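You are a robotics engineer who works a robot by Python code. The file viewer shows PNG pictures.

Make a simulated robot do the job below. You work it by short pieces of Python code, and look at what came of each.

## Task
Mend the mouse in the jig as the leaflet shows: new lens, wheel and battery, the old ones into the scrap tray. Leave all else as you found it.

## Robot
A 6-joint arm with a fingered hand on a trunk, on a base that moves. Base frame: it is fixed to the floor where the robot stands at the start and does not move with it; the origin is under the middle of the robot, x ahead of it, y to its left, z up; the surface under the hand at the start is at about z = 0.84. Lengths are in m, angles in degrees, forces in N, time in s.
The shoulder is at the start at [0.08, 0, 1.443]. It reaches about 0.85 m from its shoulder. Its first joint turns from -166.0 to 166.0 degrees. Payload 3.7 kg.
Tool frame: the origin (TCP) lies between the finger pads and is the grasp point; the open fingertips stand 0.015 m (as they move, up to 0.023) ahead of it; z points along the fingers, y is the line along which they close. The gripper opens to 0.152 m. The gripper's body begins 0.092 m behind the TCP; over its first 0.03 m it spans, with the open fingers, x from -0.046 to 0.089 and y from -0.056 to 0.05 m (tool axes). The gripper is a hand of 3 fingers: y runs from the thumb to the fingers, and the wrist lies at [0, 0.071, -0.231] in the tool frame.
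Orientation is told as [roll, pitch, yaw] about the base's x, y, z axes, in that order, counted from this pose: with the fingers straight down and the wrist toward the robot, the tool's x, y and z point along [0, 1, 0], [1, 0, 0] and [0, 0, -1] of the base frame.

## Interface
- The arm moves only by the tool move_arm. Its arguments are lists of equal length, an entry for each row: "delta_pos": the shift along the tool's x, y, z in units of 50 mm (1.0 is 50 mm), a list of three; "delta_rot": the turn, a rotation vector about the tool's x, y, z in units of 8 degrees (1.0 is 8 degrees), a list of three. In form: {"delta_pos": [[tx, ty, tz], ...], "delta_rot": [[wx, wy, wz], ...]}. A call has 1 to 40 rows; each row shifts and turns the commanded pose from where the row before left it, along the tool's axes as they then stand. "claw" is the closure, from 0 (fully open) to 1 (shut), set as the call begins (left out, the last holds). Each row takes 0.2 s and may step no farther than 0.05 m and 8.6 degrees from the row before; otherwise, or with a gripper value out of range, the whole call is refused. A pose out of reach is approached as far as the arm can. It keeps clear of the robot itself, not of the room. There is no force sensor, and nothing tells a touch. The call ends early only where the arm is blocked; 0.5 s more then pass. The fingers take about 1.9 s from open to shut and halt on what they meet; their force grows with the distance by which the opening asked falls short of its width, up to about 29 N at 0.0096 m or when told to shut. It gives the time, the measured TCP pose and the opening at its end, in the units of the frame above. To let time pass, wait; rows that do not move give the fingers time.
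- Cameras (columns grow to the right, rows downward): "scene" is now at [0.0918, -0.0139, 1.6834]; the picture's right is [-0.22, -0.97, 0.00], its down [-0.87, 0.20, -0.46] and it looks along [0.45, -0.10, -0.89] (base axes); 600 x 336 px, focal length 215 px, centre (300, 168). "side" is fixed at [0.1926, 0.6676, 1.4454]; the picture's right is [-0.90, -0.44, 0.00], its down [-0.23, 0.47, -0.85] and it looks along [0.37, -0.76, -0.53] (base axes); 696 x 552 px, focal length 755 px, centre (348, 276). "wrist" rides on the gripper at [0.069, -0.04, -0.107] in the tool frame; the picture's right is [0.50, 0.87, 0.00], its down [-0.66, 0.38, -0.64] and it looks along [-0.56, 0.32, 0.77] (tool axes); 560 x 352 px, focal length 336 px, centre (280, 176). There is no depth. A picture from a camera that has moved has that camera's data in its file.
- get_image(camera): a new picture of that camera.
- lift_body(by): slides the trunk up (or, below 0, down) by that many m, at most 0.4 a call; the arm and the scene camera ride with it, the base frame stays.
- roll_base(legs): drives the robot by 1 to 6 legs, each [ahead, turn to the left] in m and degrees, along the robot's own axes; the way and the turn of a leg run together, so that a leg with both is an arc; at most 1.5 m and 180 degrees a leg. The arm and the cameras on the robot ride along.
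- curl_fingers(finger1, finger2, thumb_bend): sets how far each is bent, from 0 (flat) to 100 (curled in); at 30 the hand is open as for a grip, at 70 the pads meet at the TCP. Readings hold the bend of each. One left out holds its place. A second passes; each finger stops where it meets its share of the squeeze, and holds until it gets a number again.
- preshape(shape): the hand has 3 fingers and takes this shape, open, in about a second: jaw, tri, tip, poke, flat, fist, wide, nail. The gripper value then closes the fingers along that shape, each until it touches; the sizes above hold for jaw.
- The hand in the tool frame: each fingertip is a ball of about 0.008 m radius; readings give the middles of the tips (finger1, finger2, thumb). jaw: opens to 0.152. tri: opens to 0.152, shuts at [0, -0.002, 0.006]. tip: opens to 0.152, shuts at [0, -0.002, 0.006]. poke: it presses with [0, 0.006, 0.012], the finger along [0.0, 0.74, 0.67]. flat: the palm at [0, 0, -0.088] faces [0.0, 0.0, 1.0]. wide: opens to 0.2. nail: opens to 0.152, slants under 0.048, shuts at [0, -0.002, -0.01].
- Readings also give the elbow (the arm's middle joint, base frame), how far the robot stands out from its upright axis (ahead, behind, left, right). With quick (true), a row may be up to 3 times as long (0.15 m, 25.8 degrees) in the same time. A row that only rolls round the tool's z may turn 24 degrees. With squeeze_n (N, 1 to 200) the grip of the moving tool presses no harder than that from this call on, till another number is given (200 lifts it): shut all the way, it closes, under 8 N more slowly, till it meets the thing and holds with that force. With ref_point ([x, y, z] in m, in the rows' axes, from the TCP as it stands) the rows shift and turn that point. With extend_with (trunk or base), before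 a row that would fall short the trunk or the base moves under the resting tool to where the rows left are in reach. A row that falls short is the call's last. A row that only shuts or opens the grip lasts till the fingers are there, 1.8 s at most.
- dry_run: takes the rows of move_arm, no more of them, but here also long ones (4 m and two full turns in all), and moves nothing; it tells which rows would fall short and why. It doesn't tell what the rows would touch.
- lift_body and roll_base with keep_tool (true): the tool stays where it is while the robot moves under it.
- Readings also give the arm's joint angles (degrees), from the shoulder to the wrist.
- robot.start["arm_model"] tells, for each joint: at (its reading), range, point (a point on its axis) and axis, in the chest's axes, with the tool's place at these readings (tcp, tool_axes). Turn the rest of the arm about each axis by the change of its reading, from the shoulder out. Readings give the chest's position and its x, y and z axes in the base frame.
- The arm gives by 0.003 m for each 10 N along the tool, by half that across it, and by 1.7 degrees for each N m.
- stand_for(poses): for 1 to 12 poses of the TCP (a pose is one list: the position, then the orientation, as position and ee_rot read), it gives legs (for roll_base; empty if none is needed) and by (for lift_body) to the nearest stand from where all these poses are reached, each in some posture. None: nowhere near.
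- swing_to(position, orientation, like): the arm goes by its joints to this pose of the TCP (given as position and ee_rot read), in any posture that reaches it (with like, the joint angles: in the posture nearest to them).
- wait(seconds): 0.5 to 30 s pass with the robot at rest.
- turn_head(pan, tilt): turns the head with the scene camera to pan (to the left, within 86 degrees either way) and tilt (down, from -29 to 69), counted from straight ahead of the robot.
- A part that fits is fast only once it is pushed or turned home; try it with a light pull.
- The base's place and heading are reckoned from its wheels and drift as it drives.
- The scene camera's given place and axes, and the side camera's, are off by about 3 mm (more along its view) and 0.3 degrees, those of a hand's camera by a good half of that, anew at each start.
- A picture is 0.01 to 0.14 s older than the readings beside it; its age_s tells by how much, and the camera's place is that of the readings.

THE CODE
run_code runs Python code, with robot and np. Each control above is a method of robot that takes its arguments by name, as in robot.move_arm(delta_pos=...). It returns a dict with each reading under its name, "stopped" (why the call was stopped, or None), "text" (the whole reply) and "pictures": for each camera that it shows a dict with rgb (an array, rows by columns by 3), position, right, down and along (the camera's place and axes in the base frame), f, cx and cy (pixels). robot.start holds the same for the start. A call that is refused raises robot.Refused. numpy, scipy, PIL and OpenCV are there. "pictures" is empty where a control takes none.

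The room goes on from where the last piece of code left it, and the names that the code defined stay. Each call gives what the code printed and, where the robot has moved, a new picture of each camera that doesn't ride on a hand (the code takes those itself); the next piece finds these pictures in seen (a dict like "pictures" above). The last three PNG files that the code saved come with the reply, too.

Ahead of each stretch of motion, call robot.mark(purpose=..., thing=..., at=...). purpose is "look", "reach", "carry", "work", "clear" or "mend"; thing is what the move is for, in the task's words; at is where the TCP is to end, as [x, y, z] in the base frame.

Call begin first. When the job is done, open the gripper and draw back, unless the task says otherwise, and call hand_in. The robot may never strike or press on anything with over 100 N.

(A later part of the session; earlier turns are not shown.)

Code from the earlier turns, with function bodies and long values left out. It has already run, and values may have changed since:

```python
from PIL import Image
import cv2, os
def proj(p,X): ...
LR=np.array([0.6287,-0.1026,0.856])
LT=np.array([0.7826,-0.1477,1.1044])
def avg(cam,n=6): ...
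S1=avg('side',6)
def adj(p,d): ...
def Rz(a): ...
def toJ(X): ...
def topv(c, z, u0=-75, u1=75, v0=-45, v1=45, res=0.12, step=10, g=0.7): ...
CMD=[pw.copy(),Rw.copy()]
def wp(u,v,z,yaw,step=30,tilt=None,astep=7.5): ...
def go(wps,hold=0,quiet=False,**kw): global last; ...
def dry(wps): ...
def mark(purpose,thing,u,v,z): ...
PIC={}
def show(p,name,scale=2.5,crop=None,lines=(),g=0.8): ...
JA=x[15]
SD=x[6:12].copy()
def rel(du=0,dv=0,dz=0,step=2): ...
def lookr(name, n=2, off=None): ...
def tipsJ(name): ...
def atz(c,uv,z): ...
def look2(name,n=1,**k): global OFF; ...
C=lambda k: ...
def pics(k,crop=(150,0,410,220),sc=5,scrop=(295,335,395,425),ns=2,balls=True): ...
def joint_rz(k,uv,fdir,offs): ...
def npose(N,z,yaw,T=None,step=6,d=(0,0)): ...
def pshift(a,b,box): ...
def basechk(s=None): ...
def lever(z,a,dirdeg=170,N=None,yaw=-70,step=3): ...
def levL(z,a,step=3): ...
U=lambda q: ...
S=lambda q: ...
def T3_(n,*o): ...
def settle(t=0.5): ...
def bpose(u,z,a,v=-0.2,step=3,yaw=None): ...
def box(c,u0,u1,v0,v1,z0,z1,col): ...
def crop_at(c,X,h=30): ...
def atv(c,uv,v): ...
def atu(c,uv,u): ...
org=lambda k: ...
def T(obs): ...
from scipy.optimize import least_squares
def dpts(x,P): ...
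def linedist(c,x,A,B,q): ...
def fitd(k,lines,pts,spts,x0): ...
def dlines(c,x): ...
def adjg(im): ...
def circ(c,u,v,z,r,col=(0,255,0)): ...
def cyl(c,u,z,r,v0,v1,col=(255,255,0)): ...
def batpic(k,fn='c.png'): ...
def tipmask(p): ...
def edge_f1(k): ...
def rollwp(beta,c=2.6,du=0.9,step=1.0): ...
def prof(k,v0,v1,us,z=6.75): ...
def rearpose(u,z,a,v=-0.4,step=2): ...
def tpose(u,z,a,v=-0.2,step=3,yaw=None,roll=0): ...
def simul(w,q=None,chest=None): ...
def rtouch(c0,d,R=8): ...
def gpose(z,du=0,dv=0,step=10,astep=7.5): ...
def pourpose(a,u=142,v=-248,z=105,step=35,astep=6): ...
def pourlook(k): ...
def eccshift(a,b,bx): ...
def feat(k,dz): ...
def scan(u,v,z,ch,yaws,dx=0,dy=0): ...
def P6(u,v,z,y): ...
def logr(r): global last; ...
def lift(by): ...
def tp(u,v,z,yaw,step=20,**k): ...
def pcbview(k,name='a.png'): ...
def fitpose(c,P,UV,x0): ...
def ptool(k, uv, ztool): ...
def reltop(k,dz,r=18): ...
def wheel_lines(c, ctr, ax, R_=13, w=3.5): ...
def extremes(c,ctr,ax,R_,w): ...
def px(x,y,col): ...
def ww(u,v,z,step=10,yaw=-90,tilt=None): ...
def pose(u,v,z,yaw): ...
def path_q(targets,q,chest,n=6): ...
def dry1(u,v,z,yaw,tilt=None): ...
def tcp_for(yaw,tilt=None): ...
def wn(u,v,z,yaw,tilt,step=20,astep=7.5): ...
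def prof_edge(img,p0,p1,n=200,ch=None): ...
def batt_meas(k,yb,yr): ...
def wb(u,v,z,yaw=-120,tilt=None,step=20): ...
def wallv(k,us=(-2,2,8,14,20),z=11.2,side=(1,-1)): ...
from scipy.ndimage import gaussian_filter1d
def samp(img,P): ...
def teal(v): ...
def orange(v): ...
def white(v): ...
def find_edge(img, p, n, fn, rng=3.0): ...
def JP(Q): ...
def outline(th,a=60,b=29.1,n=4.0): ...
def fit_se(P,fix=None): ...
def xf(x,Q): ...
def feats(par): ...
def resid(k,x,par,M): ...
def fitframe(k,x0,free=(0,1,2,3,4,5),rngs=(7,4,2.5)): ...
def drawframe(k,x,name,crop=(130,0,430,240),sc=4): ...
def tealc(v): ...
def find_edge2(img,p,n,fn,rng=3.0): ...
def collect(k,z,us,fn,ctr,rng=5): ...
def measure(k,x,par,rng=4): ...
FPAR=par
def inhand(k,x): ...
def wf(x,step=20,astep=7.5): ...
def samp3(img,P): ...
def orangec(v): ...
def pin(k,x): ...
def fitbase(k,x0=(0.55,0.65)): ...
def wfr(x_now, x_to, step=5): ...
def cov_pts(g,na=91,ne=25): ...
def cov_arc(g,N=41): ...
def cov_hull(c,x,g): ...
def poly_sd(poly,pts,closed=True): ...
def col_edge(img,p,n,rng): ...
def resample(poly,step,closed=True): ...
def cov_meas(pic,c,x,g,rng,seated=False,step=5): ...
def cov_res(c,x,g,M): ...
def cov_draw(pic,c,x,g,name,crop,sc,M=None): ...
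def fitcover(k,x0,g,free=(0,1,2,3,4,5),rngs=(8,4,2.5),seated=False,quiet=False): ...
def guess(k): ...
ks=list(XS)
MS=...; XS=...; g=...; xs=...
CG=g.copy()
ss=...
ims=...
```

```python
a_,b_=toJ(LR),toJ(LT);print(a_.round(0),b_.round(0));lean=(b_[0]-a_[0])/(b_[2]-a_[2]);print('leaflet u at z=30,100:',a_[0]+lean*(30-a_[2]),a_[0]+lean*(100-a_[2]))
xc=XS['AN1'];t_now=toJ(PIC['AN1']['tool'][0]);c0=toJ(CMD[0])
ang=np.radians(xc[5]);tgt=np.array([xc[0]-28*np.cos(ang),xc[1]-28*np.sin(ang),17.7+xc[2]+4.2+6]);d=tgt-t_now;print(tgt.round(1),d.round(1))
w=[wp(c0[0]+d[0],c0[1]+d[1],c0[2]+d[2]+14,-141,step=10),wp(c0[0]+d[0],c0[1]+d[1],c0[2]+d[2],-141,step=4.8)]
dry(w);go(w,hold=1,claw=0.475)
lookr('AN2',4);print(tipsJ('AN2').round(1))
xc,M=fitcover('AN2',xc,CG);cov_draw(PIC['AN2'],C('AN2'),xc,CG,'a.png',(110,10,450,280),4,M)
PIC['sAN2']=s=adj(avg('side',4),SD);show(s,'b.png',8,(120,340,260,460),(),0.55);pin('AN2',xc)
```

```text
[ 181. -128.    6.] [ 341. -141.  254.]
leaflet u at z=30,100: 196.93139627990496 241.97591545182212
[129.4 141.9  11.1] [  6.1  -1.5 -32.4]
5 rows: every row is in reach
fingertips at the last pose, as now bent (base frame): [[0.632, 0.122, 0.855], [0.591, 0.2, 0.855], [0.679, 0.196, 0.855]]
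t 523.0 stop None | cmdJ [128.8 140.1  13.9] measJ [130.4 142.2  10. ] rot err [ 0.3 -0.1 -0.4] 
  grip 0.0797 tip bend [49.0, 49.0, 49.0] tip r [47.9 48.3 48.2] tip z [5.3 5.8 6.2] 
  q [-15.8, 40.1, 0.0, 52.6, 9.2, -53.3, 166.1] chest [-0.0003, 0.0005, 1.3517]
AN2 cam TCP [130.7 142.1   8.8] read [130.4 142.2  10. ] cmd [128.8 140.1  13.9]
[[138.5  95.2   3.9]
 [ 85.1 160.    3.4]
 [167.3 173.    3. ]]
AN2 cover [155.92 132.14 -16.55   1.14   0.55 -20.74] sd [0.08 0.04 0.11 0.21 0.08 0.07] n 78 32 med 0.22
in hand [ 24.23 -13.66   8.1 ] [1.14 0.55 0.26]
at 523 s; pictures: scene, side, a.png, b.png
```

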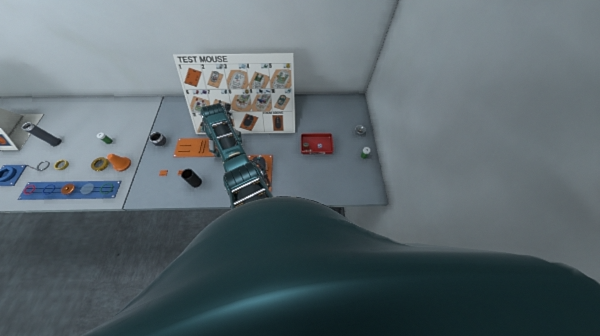

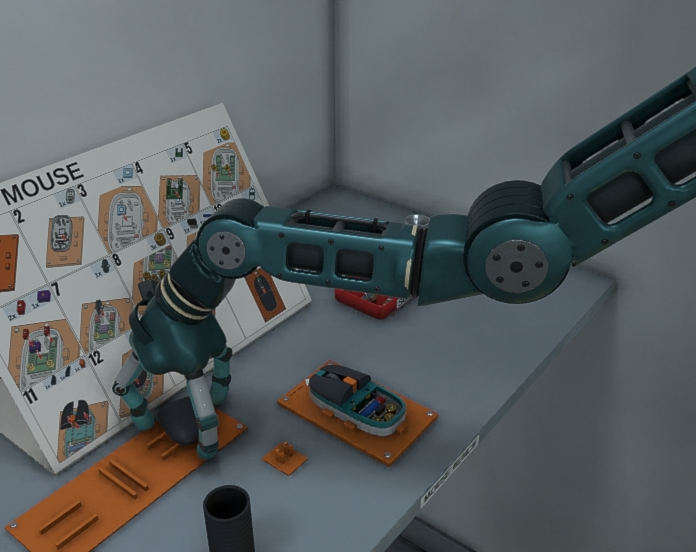

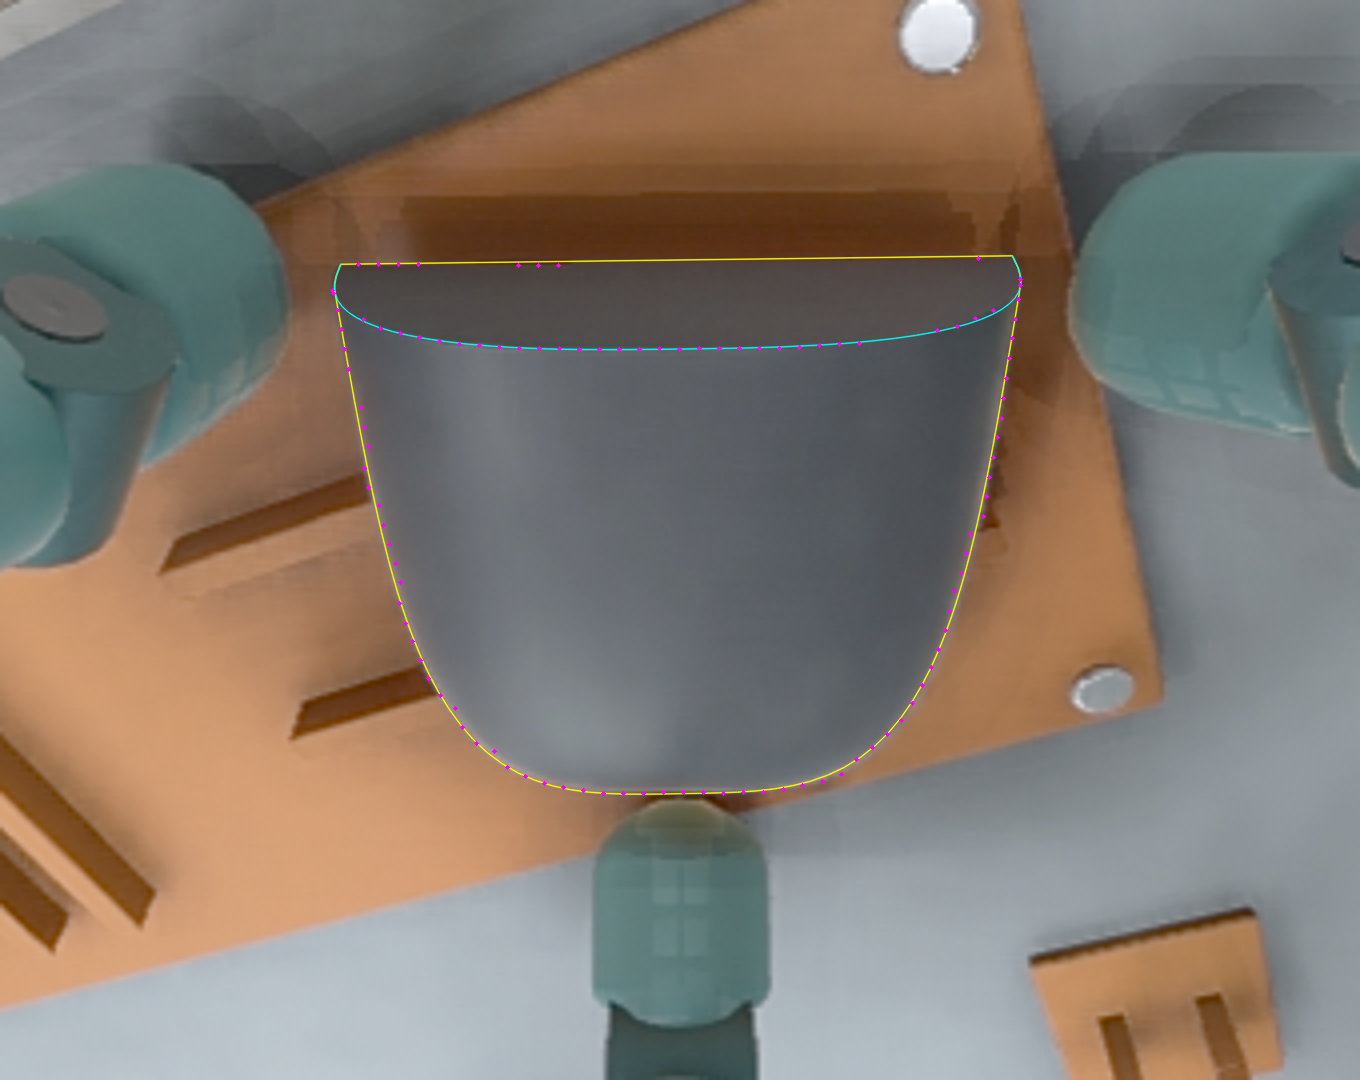

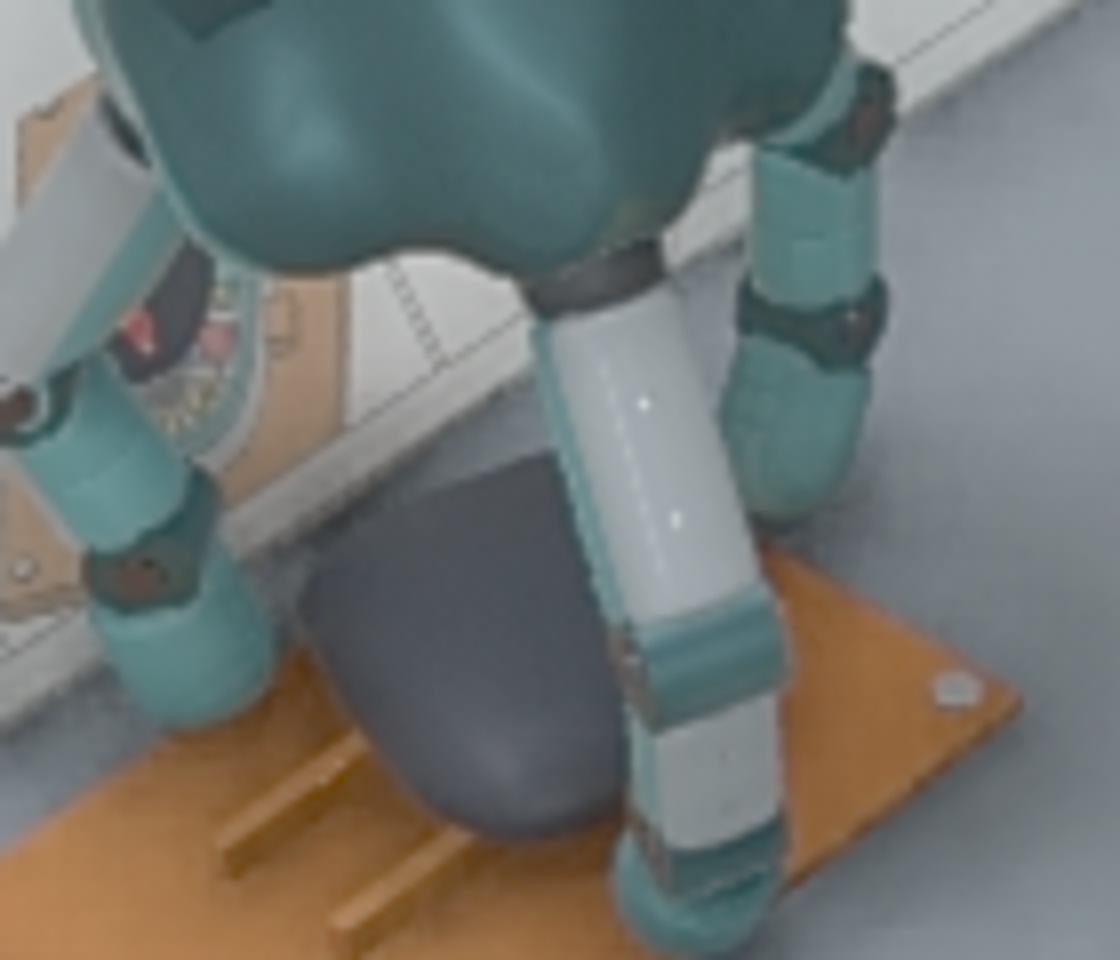

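```python
go([rel(-0.3,0,1.7,step=2)],hold=4,claw=1.0,squeeze_n=7)
lookr('AN3',4);print(tipsJ('AN3').round(1))
xc,M=fitcover('AN3',xc,CG);cov_draw(PIC['AN3'],C('AN3'),xc,CG,'a.png',(110,10,450,280),4,M);pin('AN3',xc)
```

```text
t 524.5 stop None | cmdJ [128.5 140.1  15.6] measJ [131.6 142.3  13.5] rot err [ 0.3 -0.1 -0.4] 
  grip 0.0614 tip bend [53.0, 55.0, 54.0] tip r [39.5 37.1 39. ] tip z [6.1 6.  6.2] 
  q [-15.9, 40.0, 0.0, 53.2, 9.1, -53.8, 166.2] chest [-0.0005, 0.0005, 1.3517]
AN3 cam TCP [130.3 143.2  12.3] read [131.6 142.3  13.5] cmd [128.5 140.1  15.6]
[[136.7 104.    6.6]
 [ 95.9 156.5   6.7]
 [161.  167.3   6.5]]
AN3 cover [157.53 131.8  -16.09  -0.79   2.11 -20.37] sd [0.14 0.08 0.22 0.35 0.13 0.1 ] n 51 30 med 0.21
in hand [ 25.71 -14.01  11.12] [-0.79  2.11  0.63]
at 524 s; pictures: scene, side, a.png
```

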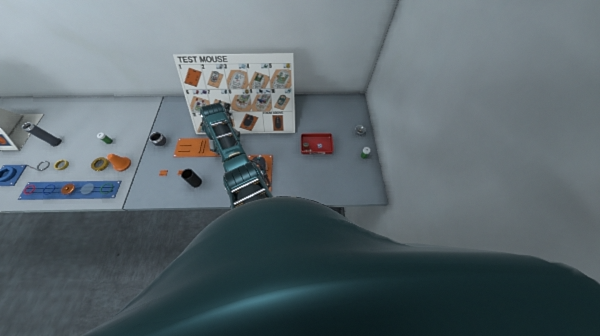

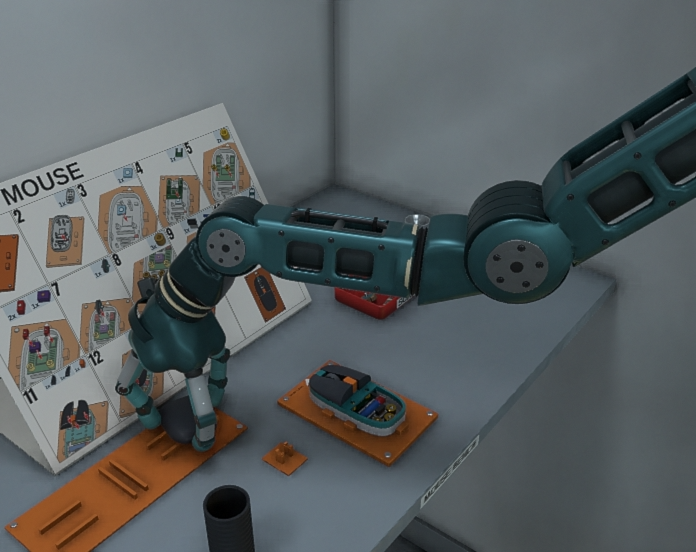

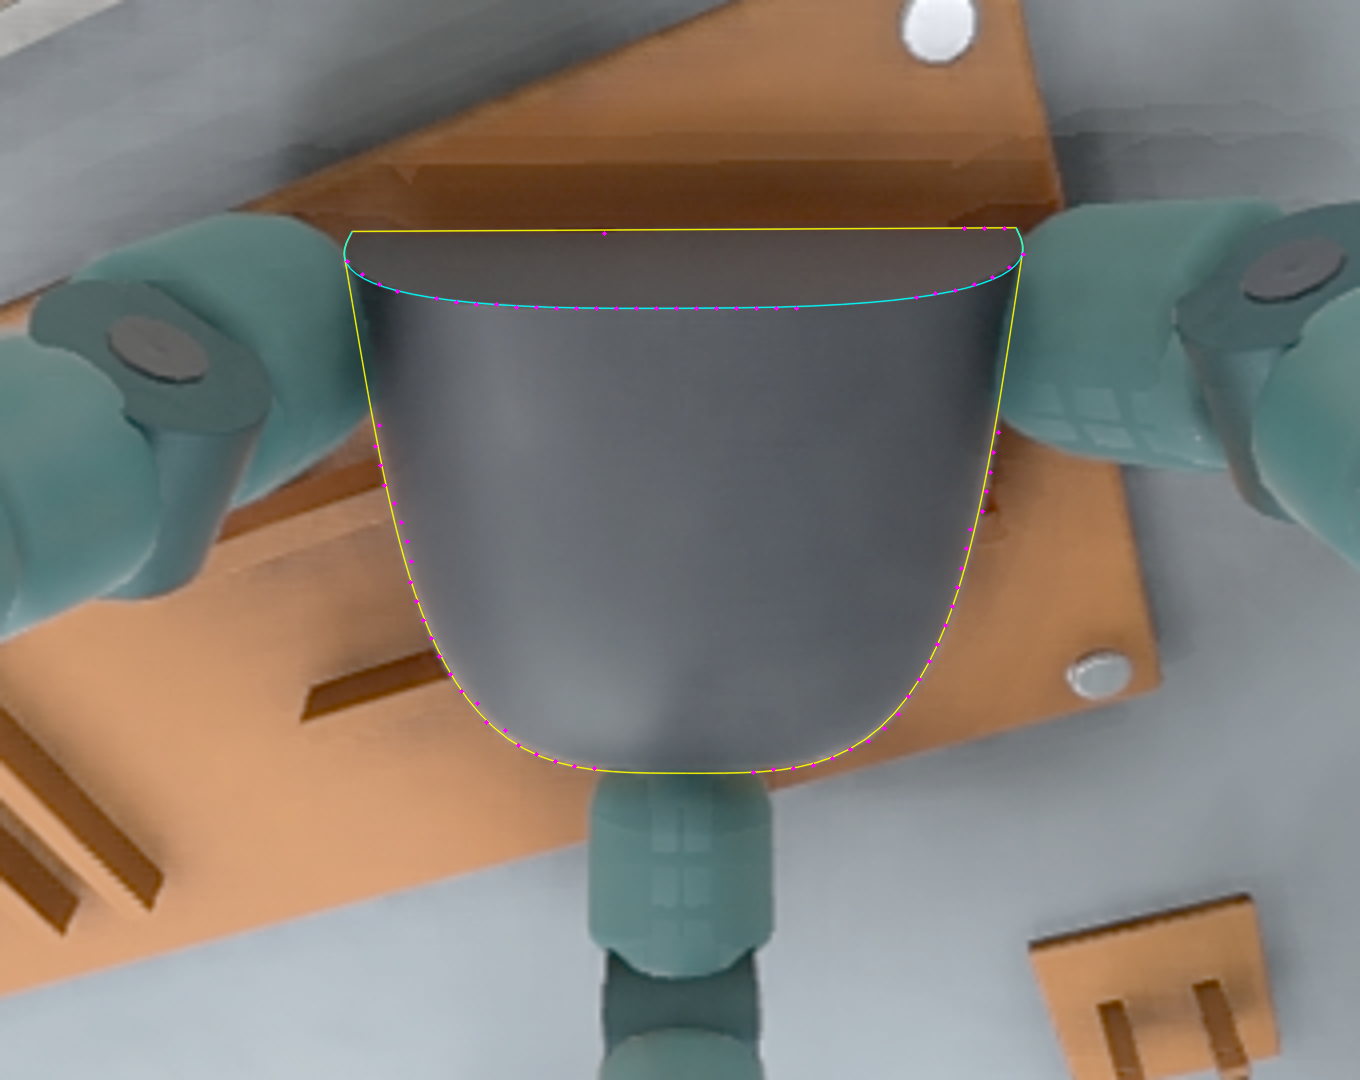

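```python
mark('carry','cover',-28,0.5,29)
go([rel(0,0,4,step=4),rel(-2,0,17,step=7)],hold=0)
lookr('AN4',4);print(tipsJ('AN4').round(1))
xc,M=fitcover('AN4',xc+[-2,0,16,0,0,0],CG);cov_draw(PIC['AN4'],C('AN4'),xc,CG,'a.png',(110,10,450,280),4,M);pin('AN4',xc)
PIC['sAN4']=s=adj(avg('side',4),SD);show(s,'b.png',8,(120,340,260,460),(),0.55)
```

```text
t 525.6 stop None | cmdJ [126.5 140.1  32.6] measJ [128.4 142.1  30.1] rot err [ 0.3 -0.1 -0.4] 
  grip 0.0617 tip bend [53.0, 55.0, 54.0] tip r [38.3 37.1 39. ] tip z [5.6 6.  6.2] 
  q [-16.0, 39.2, 0.0, 58.5, 8.5, -58.2, 167.2] chest [-0.0004, 0.0006, 1.3517]
AN4 cam TCP [127.2 142.6  28.6] read [128.4 142.1  30.1] cmd [126.5 140.1  32.6]
[[133.6 104.7  23.6]
 [ 92.8 156.1  23.2]
 [157.8 166.8  23. ]]
AN4 cover [154.02 131.5   -0.62  -1.     2.07 -20.18] sd [0.06 0.06 0.11 0.25 0.08 0.08] n 78 34 med 0.14
in hand [ 25.37 -13.82  12.11] [-1.    2.07  0.82]
at 526 s; pictures: scene, side, a.png, b.png
```

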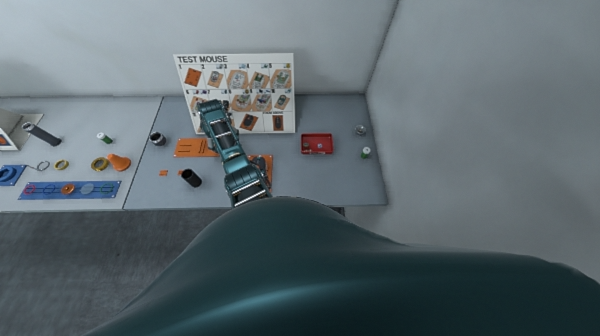

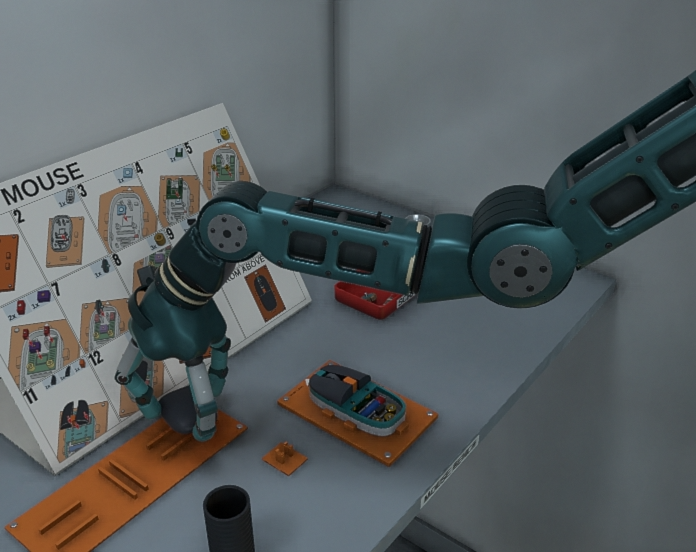

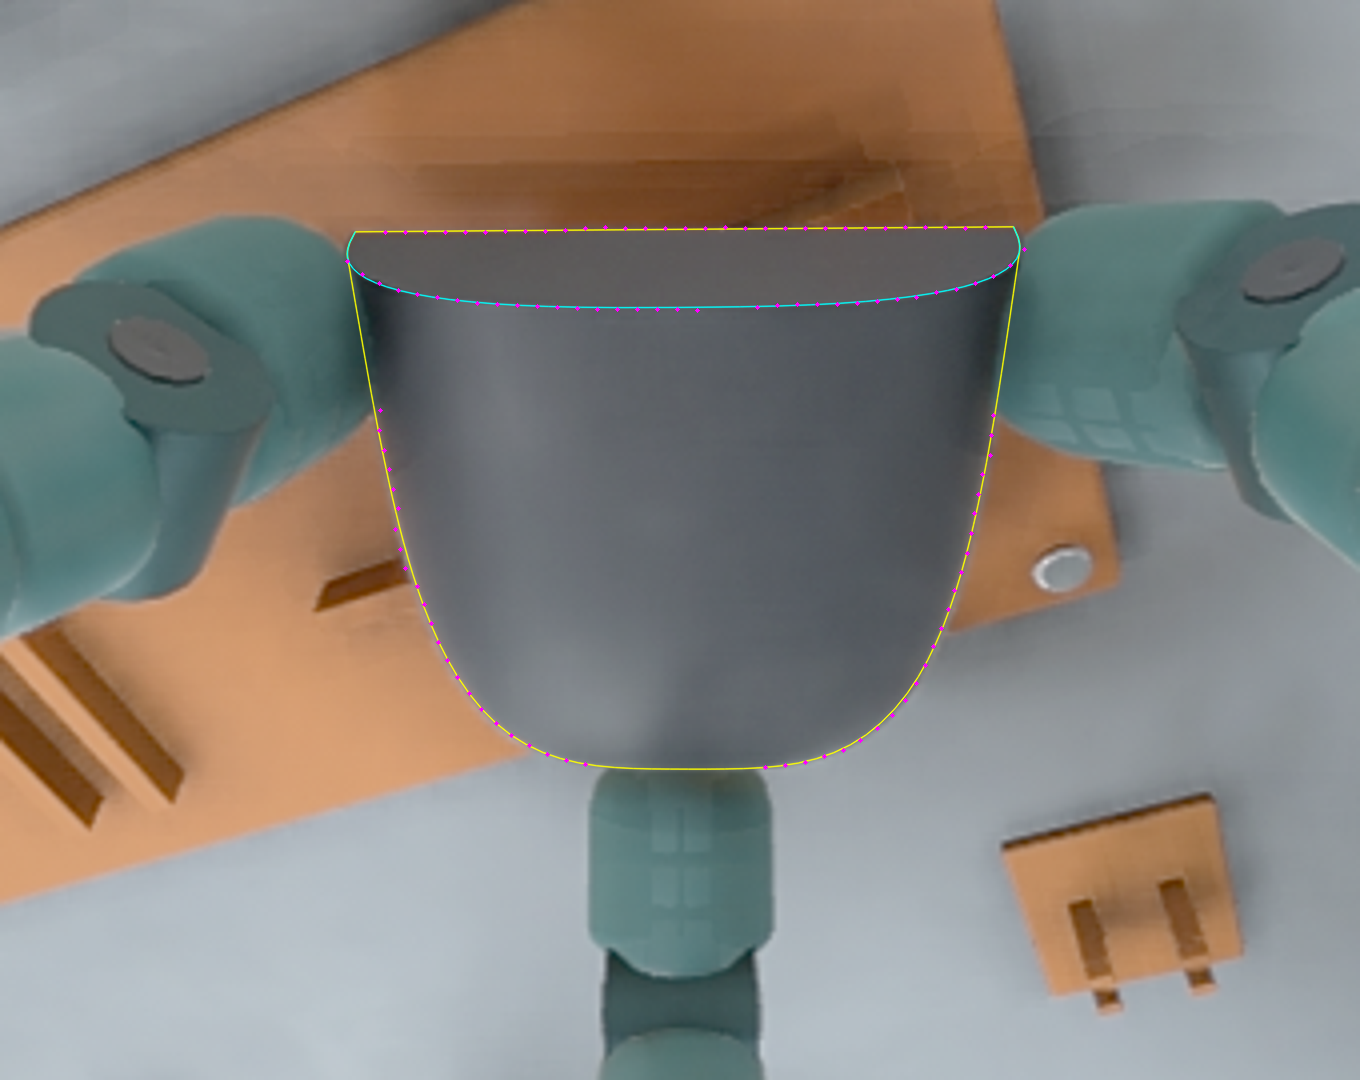

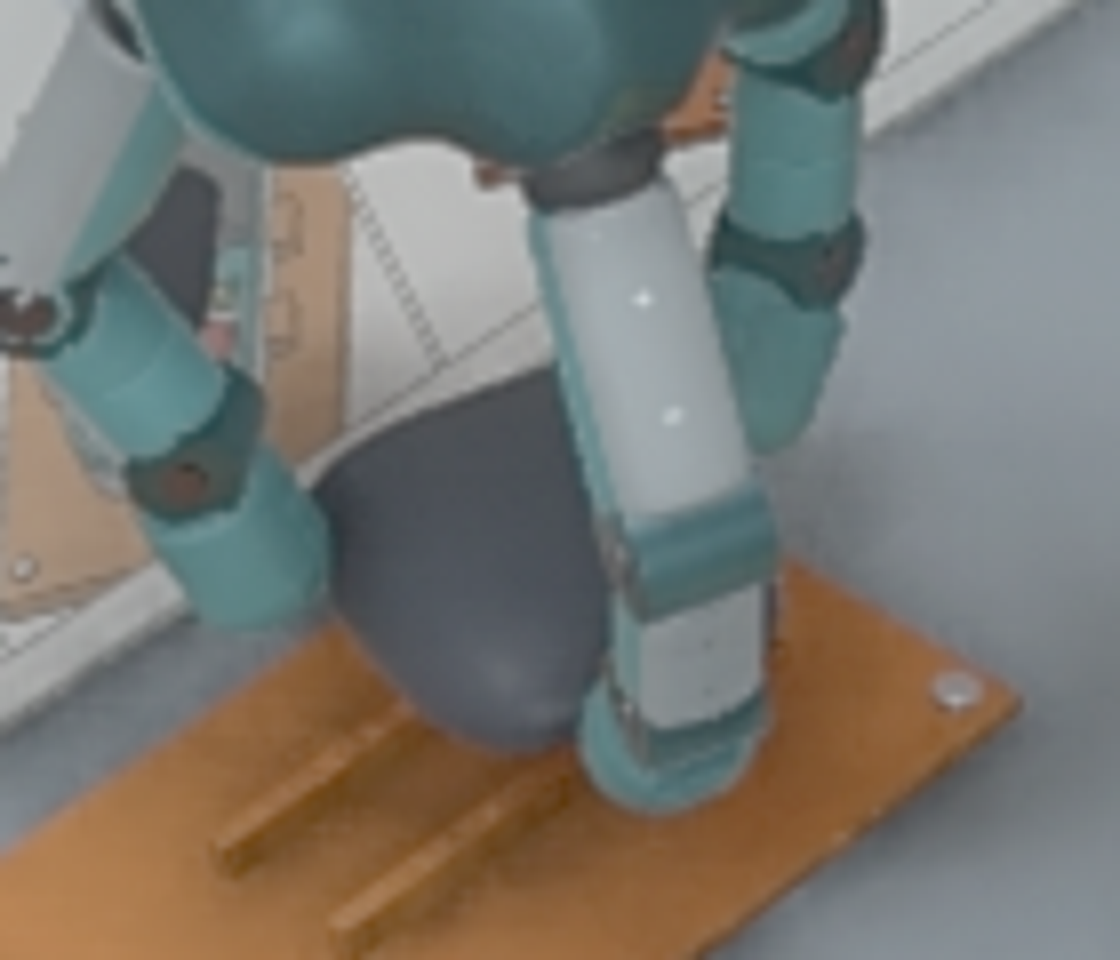

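```python
FH=inhand('AN4',xc);OF=np.array([-0.1,3.0,-4.6])
MP=np.array([0.84,0.48,0,0,0,0.0])
w=[wf([140,120,14,-0.8,1.8,-18.5],step=25),wf([15,28,25,0,0.3,-2.5],step=40),wf(MP+[0,5,23,0,0,0],step=20),wf(MP+[-0.3,0,19,0,0,0],step=7)]
dry(w);go(w,hold=1)
look2('AN5',4)
xc,M=fitcover('AN5',MP+[0,0,18.5,0,0,0],CG);cov_draw(PIC['AN5'],C('AN5'),xc,CG,'a.png',(110,0,450,270),4,M);pin('AN5',xc)
PIC['sAN5']=s=adj(avg('side',8),SD);cov_draw(s,s,xc,CG,'b.png',(310,340,430,450),9)
```

```text
9 rows: every row is in reach
fingertips at the last pose, as now bent (base frame): [[0.462, 0.028, 0.893], [0.415, 0.074, 0.891], [0.477, 0.095, 0.894]]
t 528.1 stop None | cmdJ [-28.6  -1.6  52.4] measJ [-27.8   0.1  48. ] rot err [-0.  -0.2 -0.2] 
  grip 0.0607 tip bend [53.0, 55.0, 54.0] tip r [38.3 37.1 39. ] tip z [5.6 6.  6.2] 
  q [-2.1, 6.3, 0.0, 115.8, 27.6, -89.2, 142.1] chest [-0.0003, 0.0006, 1.3517]
AN5 cmd [-28.6  -1.6  52.4] true [-28.79   1.18  47.67] true-cmd [-0.14  2.76 -4.71] rot [-0.01 -0.02 -0.05] n 2 46 rms 0.64
[[-9.7, -32.0, 42.2], [-65.7, 2.2, 40.3], [-8.3, 34.6, 42.8]]
[[-9.7, -32.0, 42.2], [-65.7, 2.2, 40.3], [-8.3, 34.6, 42.8]]
AN5 cover [ 0.57  0.35 18.47 -0.34 -0.02 -0.02] sd [0.09 0.06 0.16 0.29 0.1  0.09] n 50 30 med 0.17
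in hand [ 25.35 -13.96  12.54] [-1.33  2.06  0.85]
at 528 s; pictures: scene, side, a.png, b.png
```

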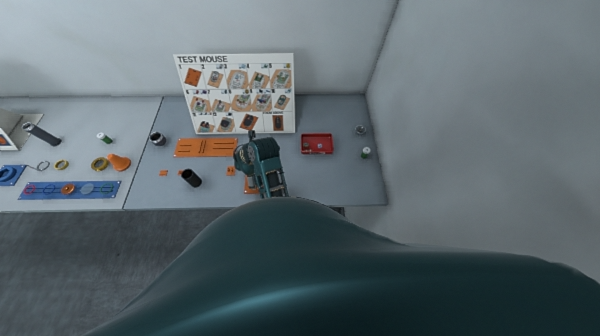

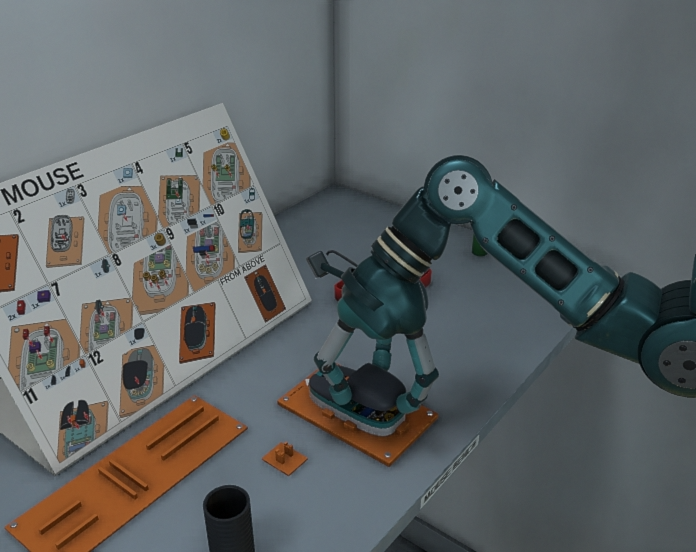

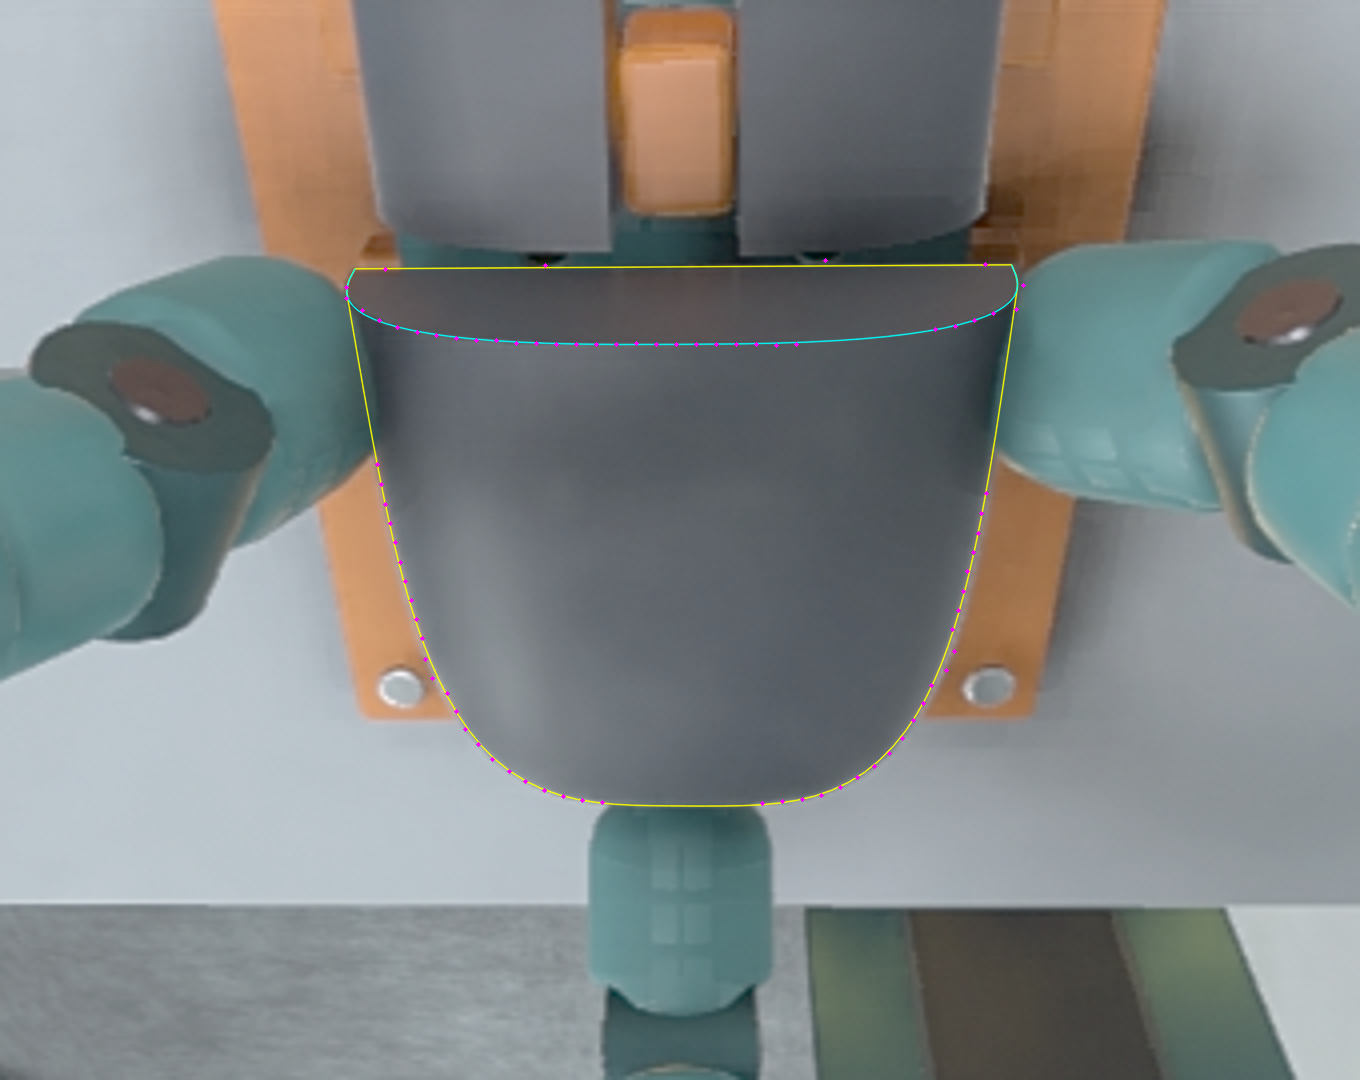

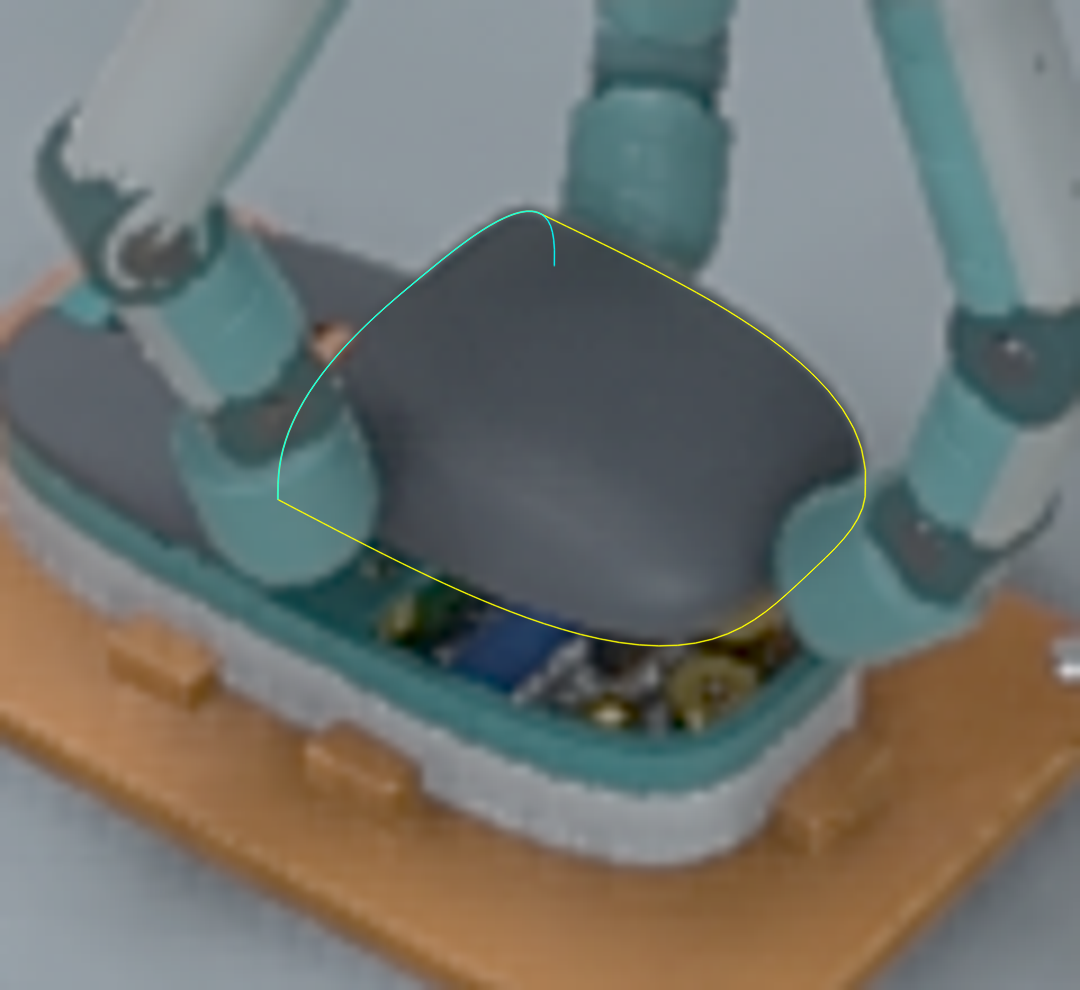

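```python
def mousepos(k):
    x=MP.copy()
    for rng in (3,2):
        M=[m for m in measure(k,x,FPAR,rng) if m[3] in 'rs']
        s=least_squares(lambda y:resid(k,np.r_[y[0],y[1],0,0,0,0],FPAR,M),x[:2],loss='soft_l1',f_scale=0.3);x[:2]=s.x
    print(k,'mouse (orange button)',x[:2].round(2),len(M));return x
mousepos('AN0');mousepos('AN5')
print('holes',atz(C('AN5'),(110+547/4,258/4),17.7).round(2),atz(C('AN5'),(110+818/4,257/4),17.7).round(2))
tg=np.array([0.75,0.5,0,0,0,0.0])
go([wfr(xc,tg+[-0.1,0,13,0,0,0],5.6),wfr(xc,tg+[0,0,7.2,0,0,0],3)],hold=1)
look2('AN6',4);mousepos('AN6')
xc,M=fitcover('AN6',tg+[0,0,7,0,0,0],CG,rngs=(4,2.5));cov_draw(PIC['AN6'],C('AN6'),xc,CG,'a.png',(110,0,450,270),4,M);pin('AN6',xc)
PIC['sAN6']=s=adj(avg('side',8),SD);cov_draw(s,s,xc,CG,'b.png',(310,340,430,450),9);
```

```text
AN0 mouse (orange button) [0.77 0.53] 11
AN5 mouse (orange button) [0.72 0.51] 12
holes [-5.32 14.39 17.7 ] [ -5.46 -13.16  17.7 ]
t 529.4 stop None | cmdJ [-28.5  -1.5  41.1] measJ [-27.2   0.6  36.2] rot err [ 0.2 -0.3 -0. ] 
  grip 0.0607 tip bend [53.0, 55.0, 54.0] tip r [38.3 37.1 39. ] tip z [5.6 6.  6.2] 
  q [-1.8, 5.5, 0.0, 114.0, 28.2, -86.8, 140.8] chest [-0.0004, 0.0005, 1.3517]
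AN6 cmd [-28.5  -1.5  41.1] true [-28.6    1.39  36.36] true-cmd [-0.15  2.93 -4.75] rot [ 0.04 -0.01 -0.04] n 2 54 rms 0.57
[[-9.5, -31.8, 30.6], [-65.5, 2.4, 29.0], [-8.1, 34.8, 31.7]]
[[-9.5, -31.8, 30.6], [-65.5, 2.4, 29.0], [-8.1, 34.8, 31.7]]
AN6 mouse (orange button) [0.67 0.7 ] 11
AN6 cover [ 1.31  0.31  8.01  1.33 -0.53 -0.18] sd [0.12 0.08 0.21 0.32 0.12 0.09] n 53 34 med 0.18
in hand [ 26.03 -13.98  11.69] [-0.07  1.53  0.68]
at 529 s; pictures: scene, side, a.png, b.png
```

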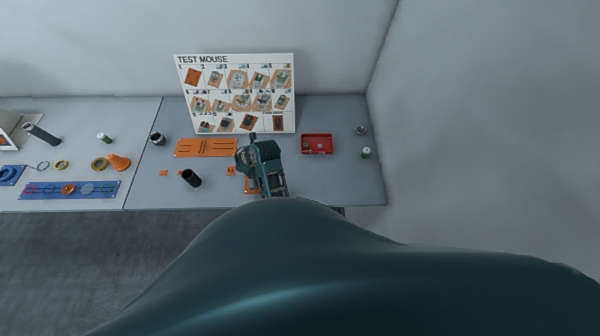

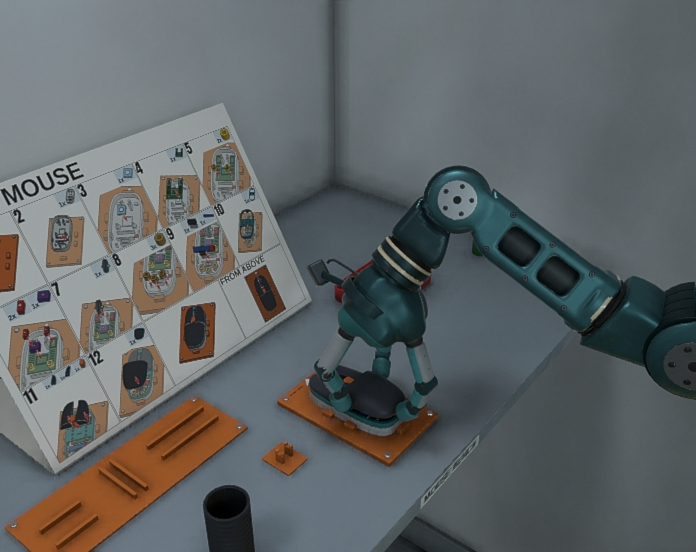

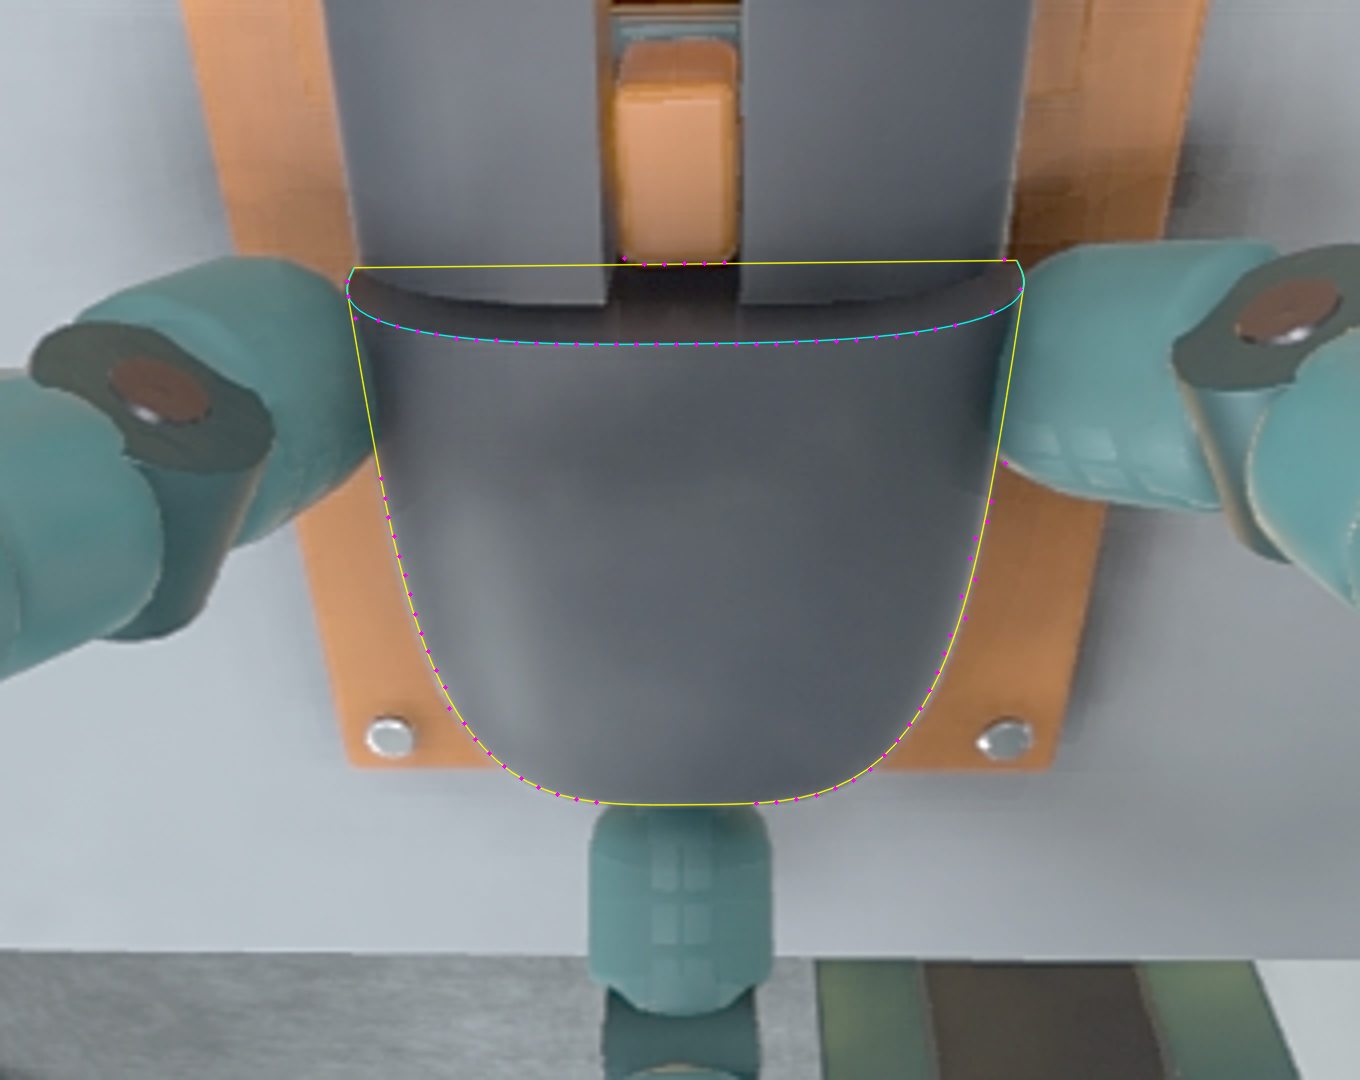

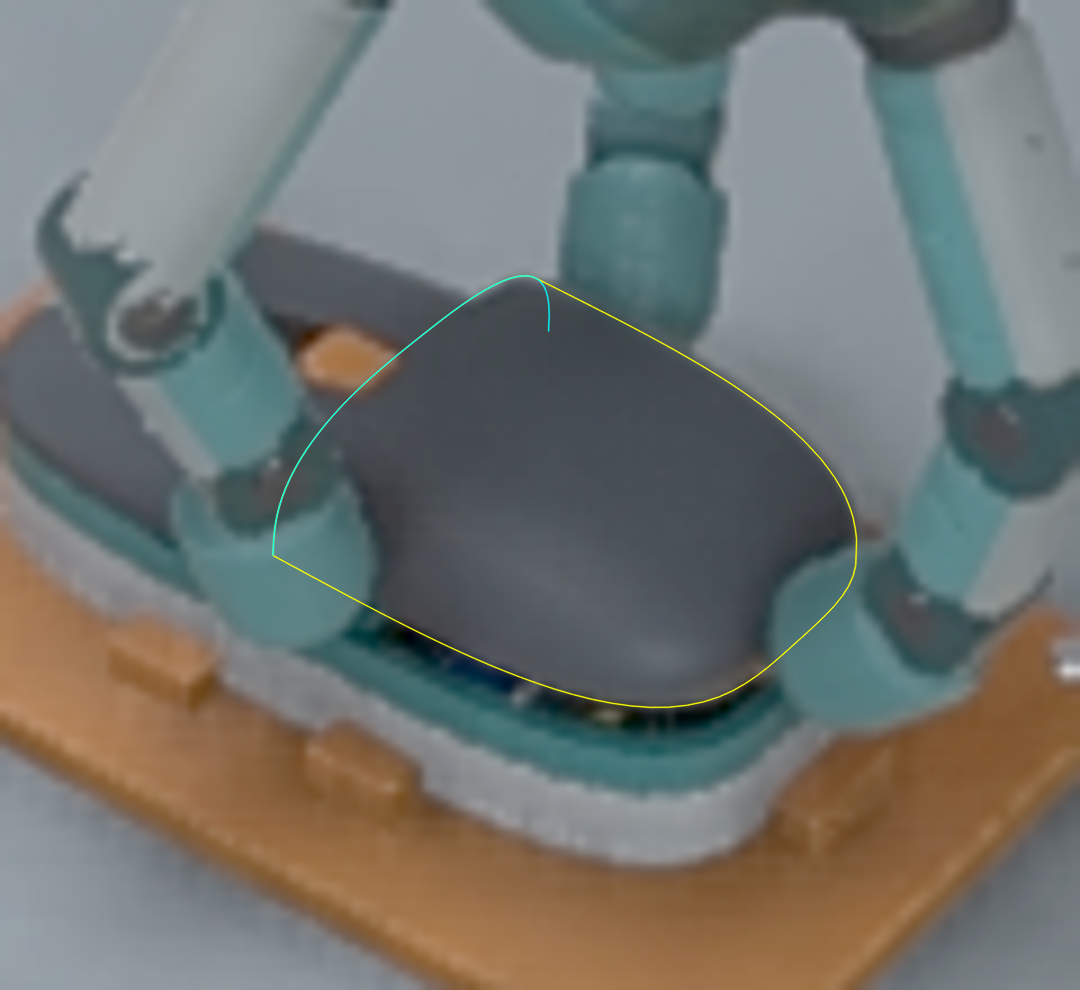

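```python
mark('carry','cover',-28.6,1.4,29.5)
r=go([rel(0,0,-7.0,1.75)],hold=1)
look2('AP1',2)
pics('AP1',crop=(100,0,460,260),sc=3,scrop=(300,330,430,450),balls=False)
xc,M=fitcover('AP1',[0.75,0.5,0.5,0,0,0],CG,seated=True)
pin('AP1',xc)
```

```text
t 530.9 stop None | cmdJ [-28.5  -1.5  34.1] measJ [-27.2   0.1  30.6] rot err [ 0.1 -0.4 -0. ] 
  grip 0.0609 tip bend [54.0, 55.0, 54.0] tip r [38.3 36.9 39. ] tip z [5.6 5.9 6.2] 
  q [-1.8, 5.2, 0.0, 113.0, 28.2, -85.6, 140.2] chest [-0.0006, 0.0005, 1.3517]
AP1 cmd [-28.5  -1.5  34.1] true [-28.35   1.58  30.4 ] true-cmd [ 0.11  3.12 -3.71] rot [ 0.01 -0.03 -0.08] n 2 61 rms 0.57
[[-9.3, -31.6, 24.7], [-65.1, 1.9, 23.2], [-7.9, 35.0, 25.7]]
[[-9.3, -31.6, 24.7], [-65.1, 1.9, 23.2], [-7.9, 35.0, 25.7]]
AP1 cover [ 1.76  0.25  2.63  1.53 -1.04 -0.35] sd [0.1  0.06 0.16 0.31 0.11 0.09] n 46 35 med 0.14
in hand [ 26.32 -13.92  11.12] [0.16 1.03 0.56]
at 531 s; pictures: scene, side, a.png, b.png
```

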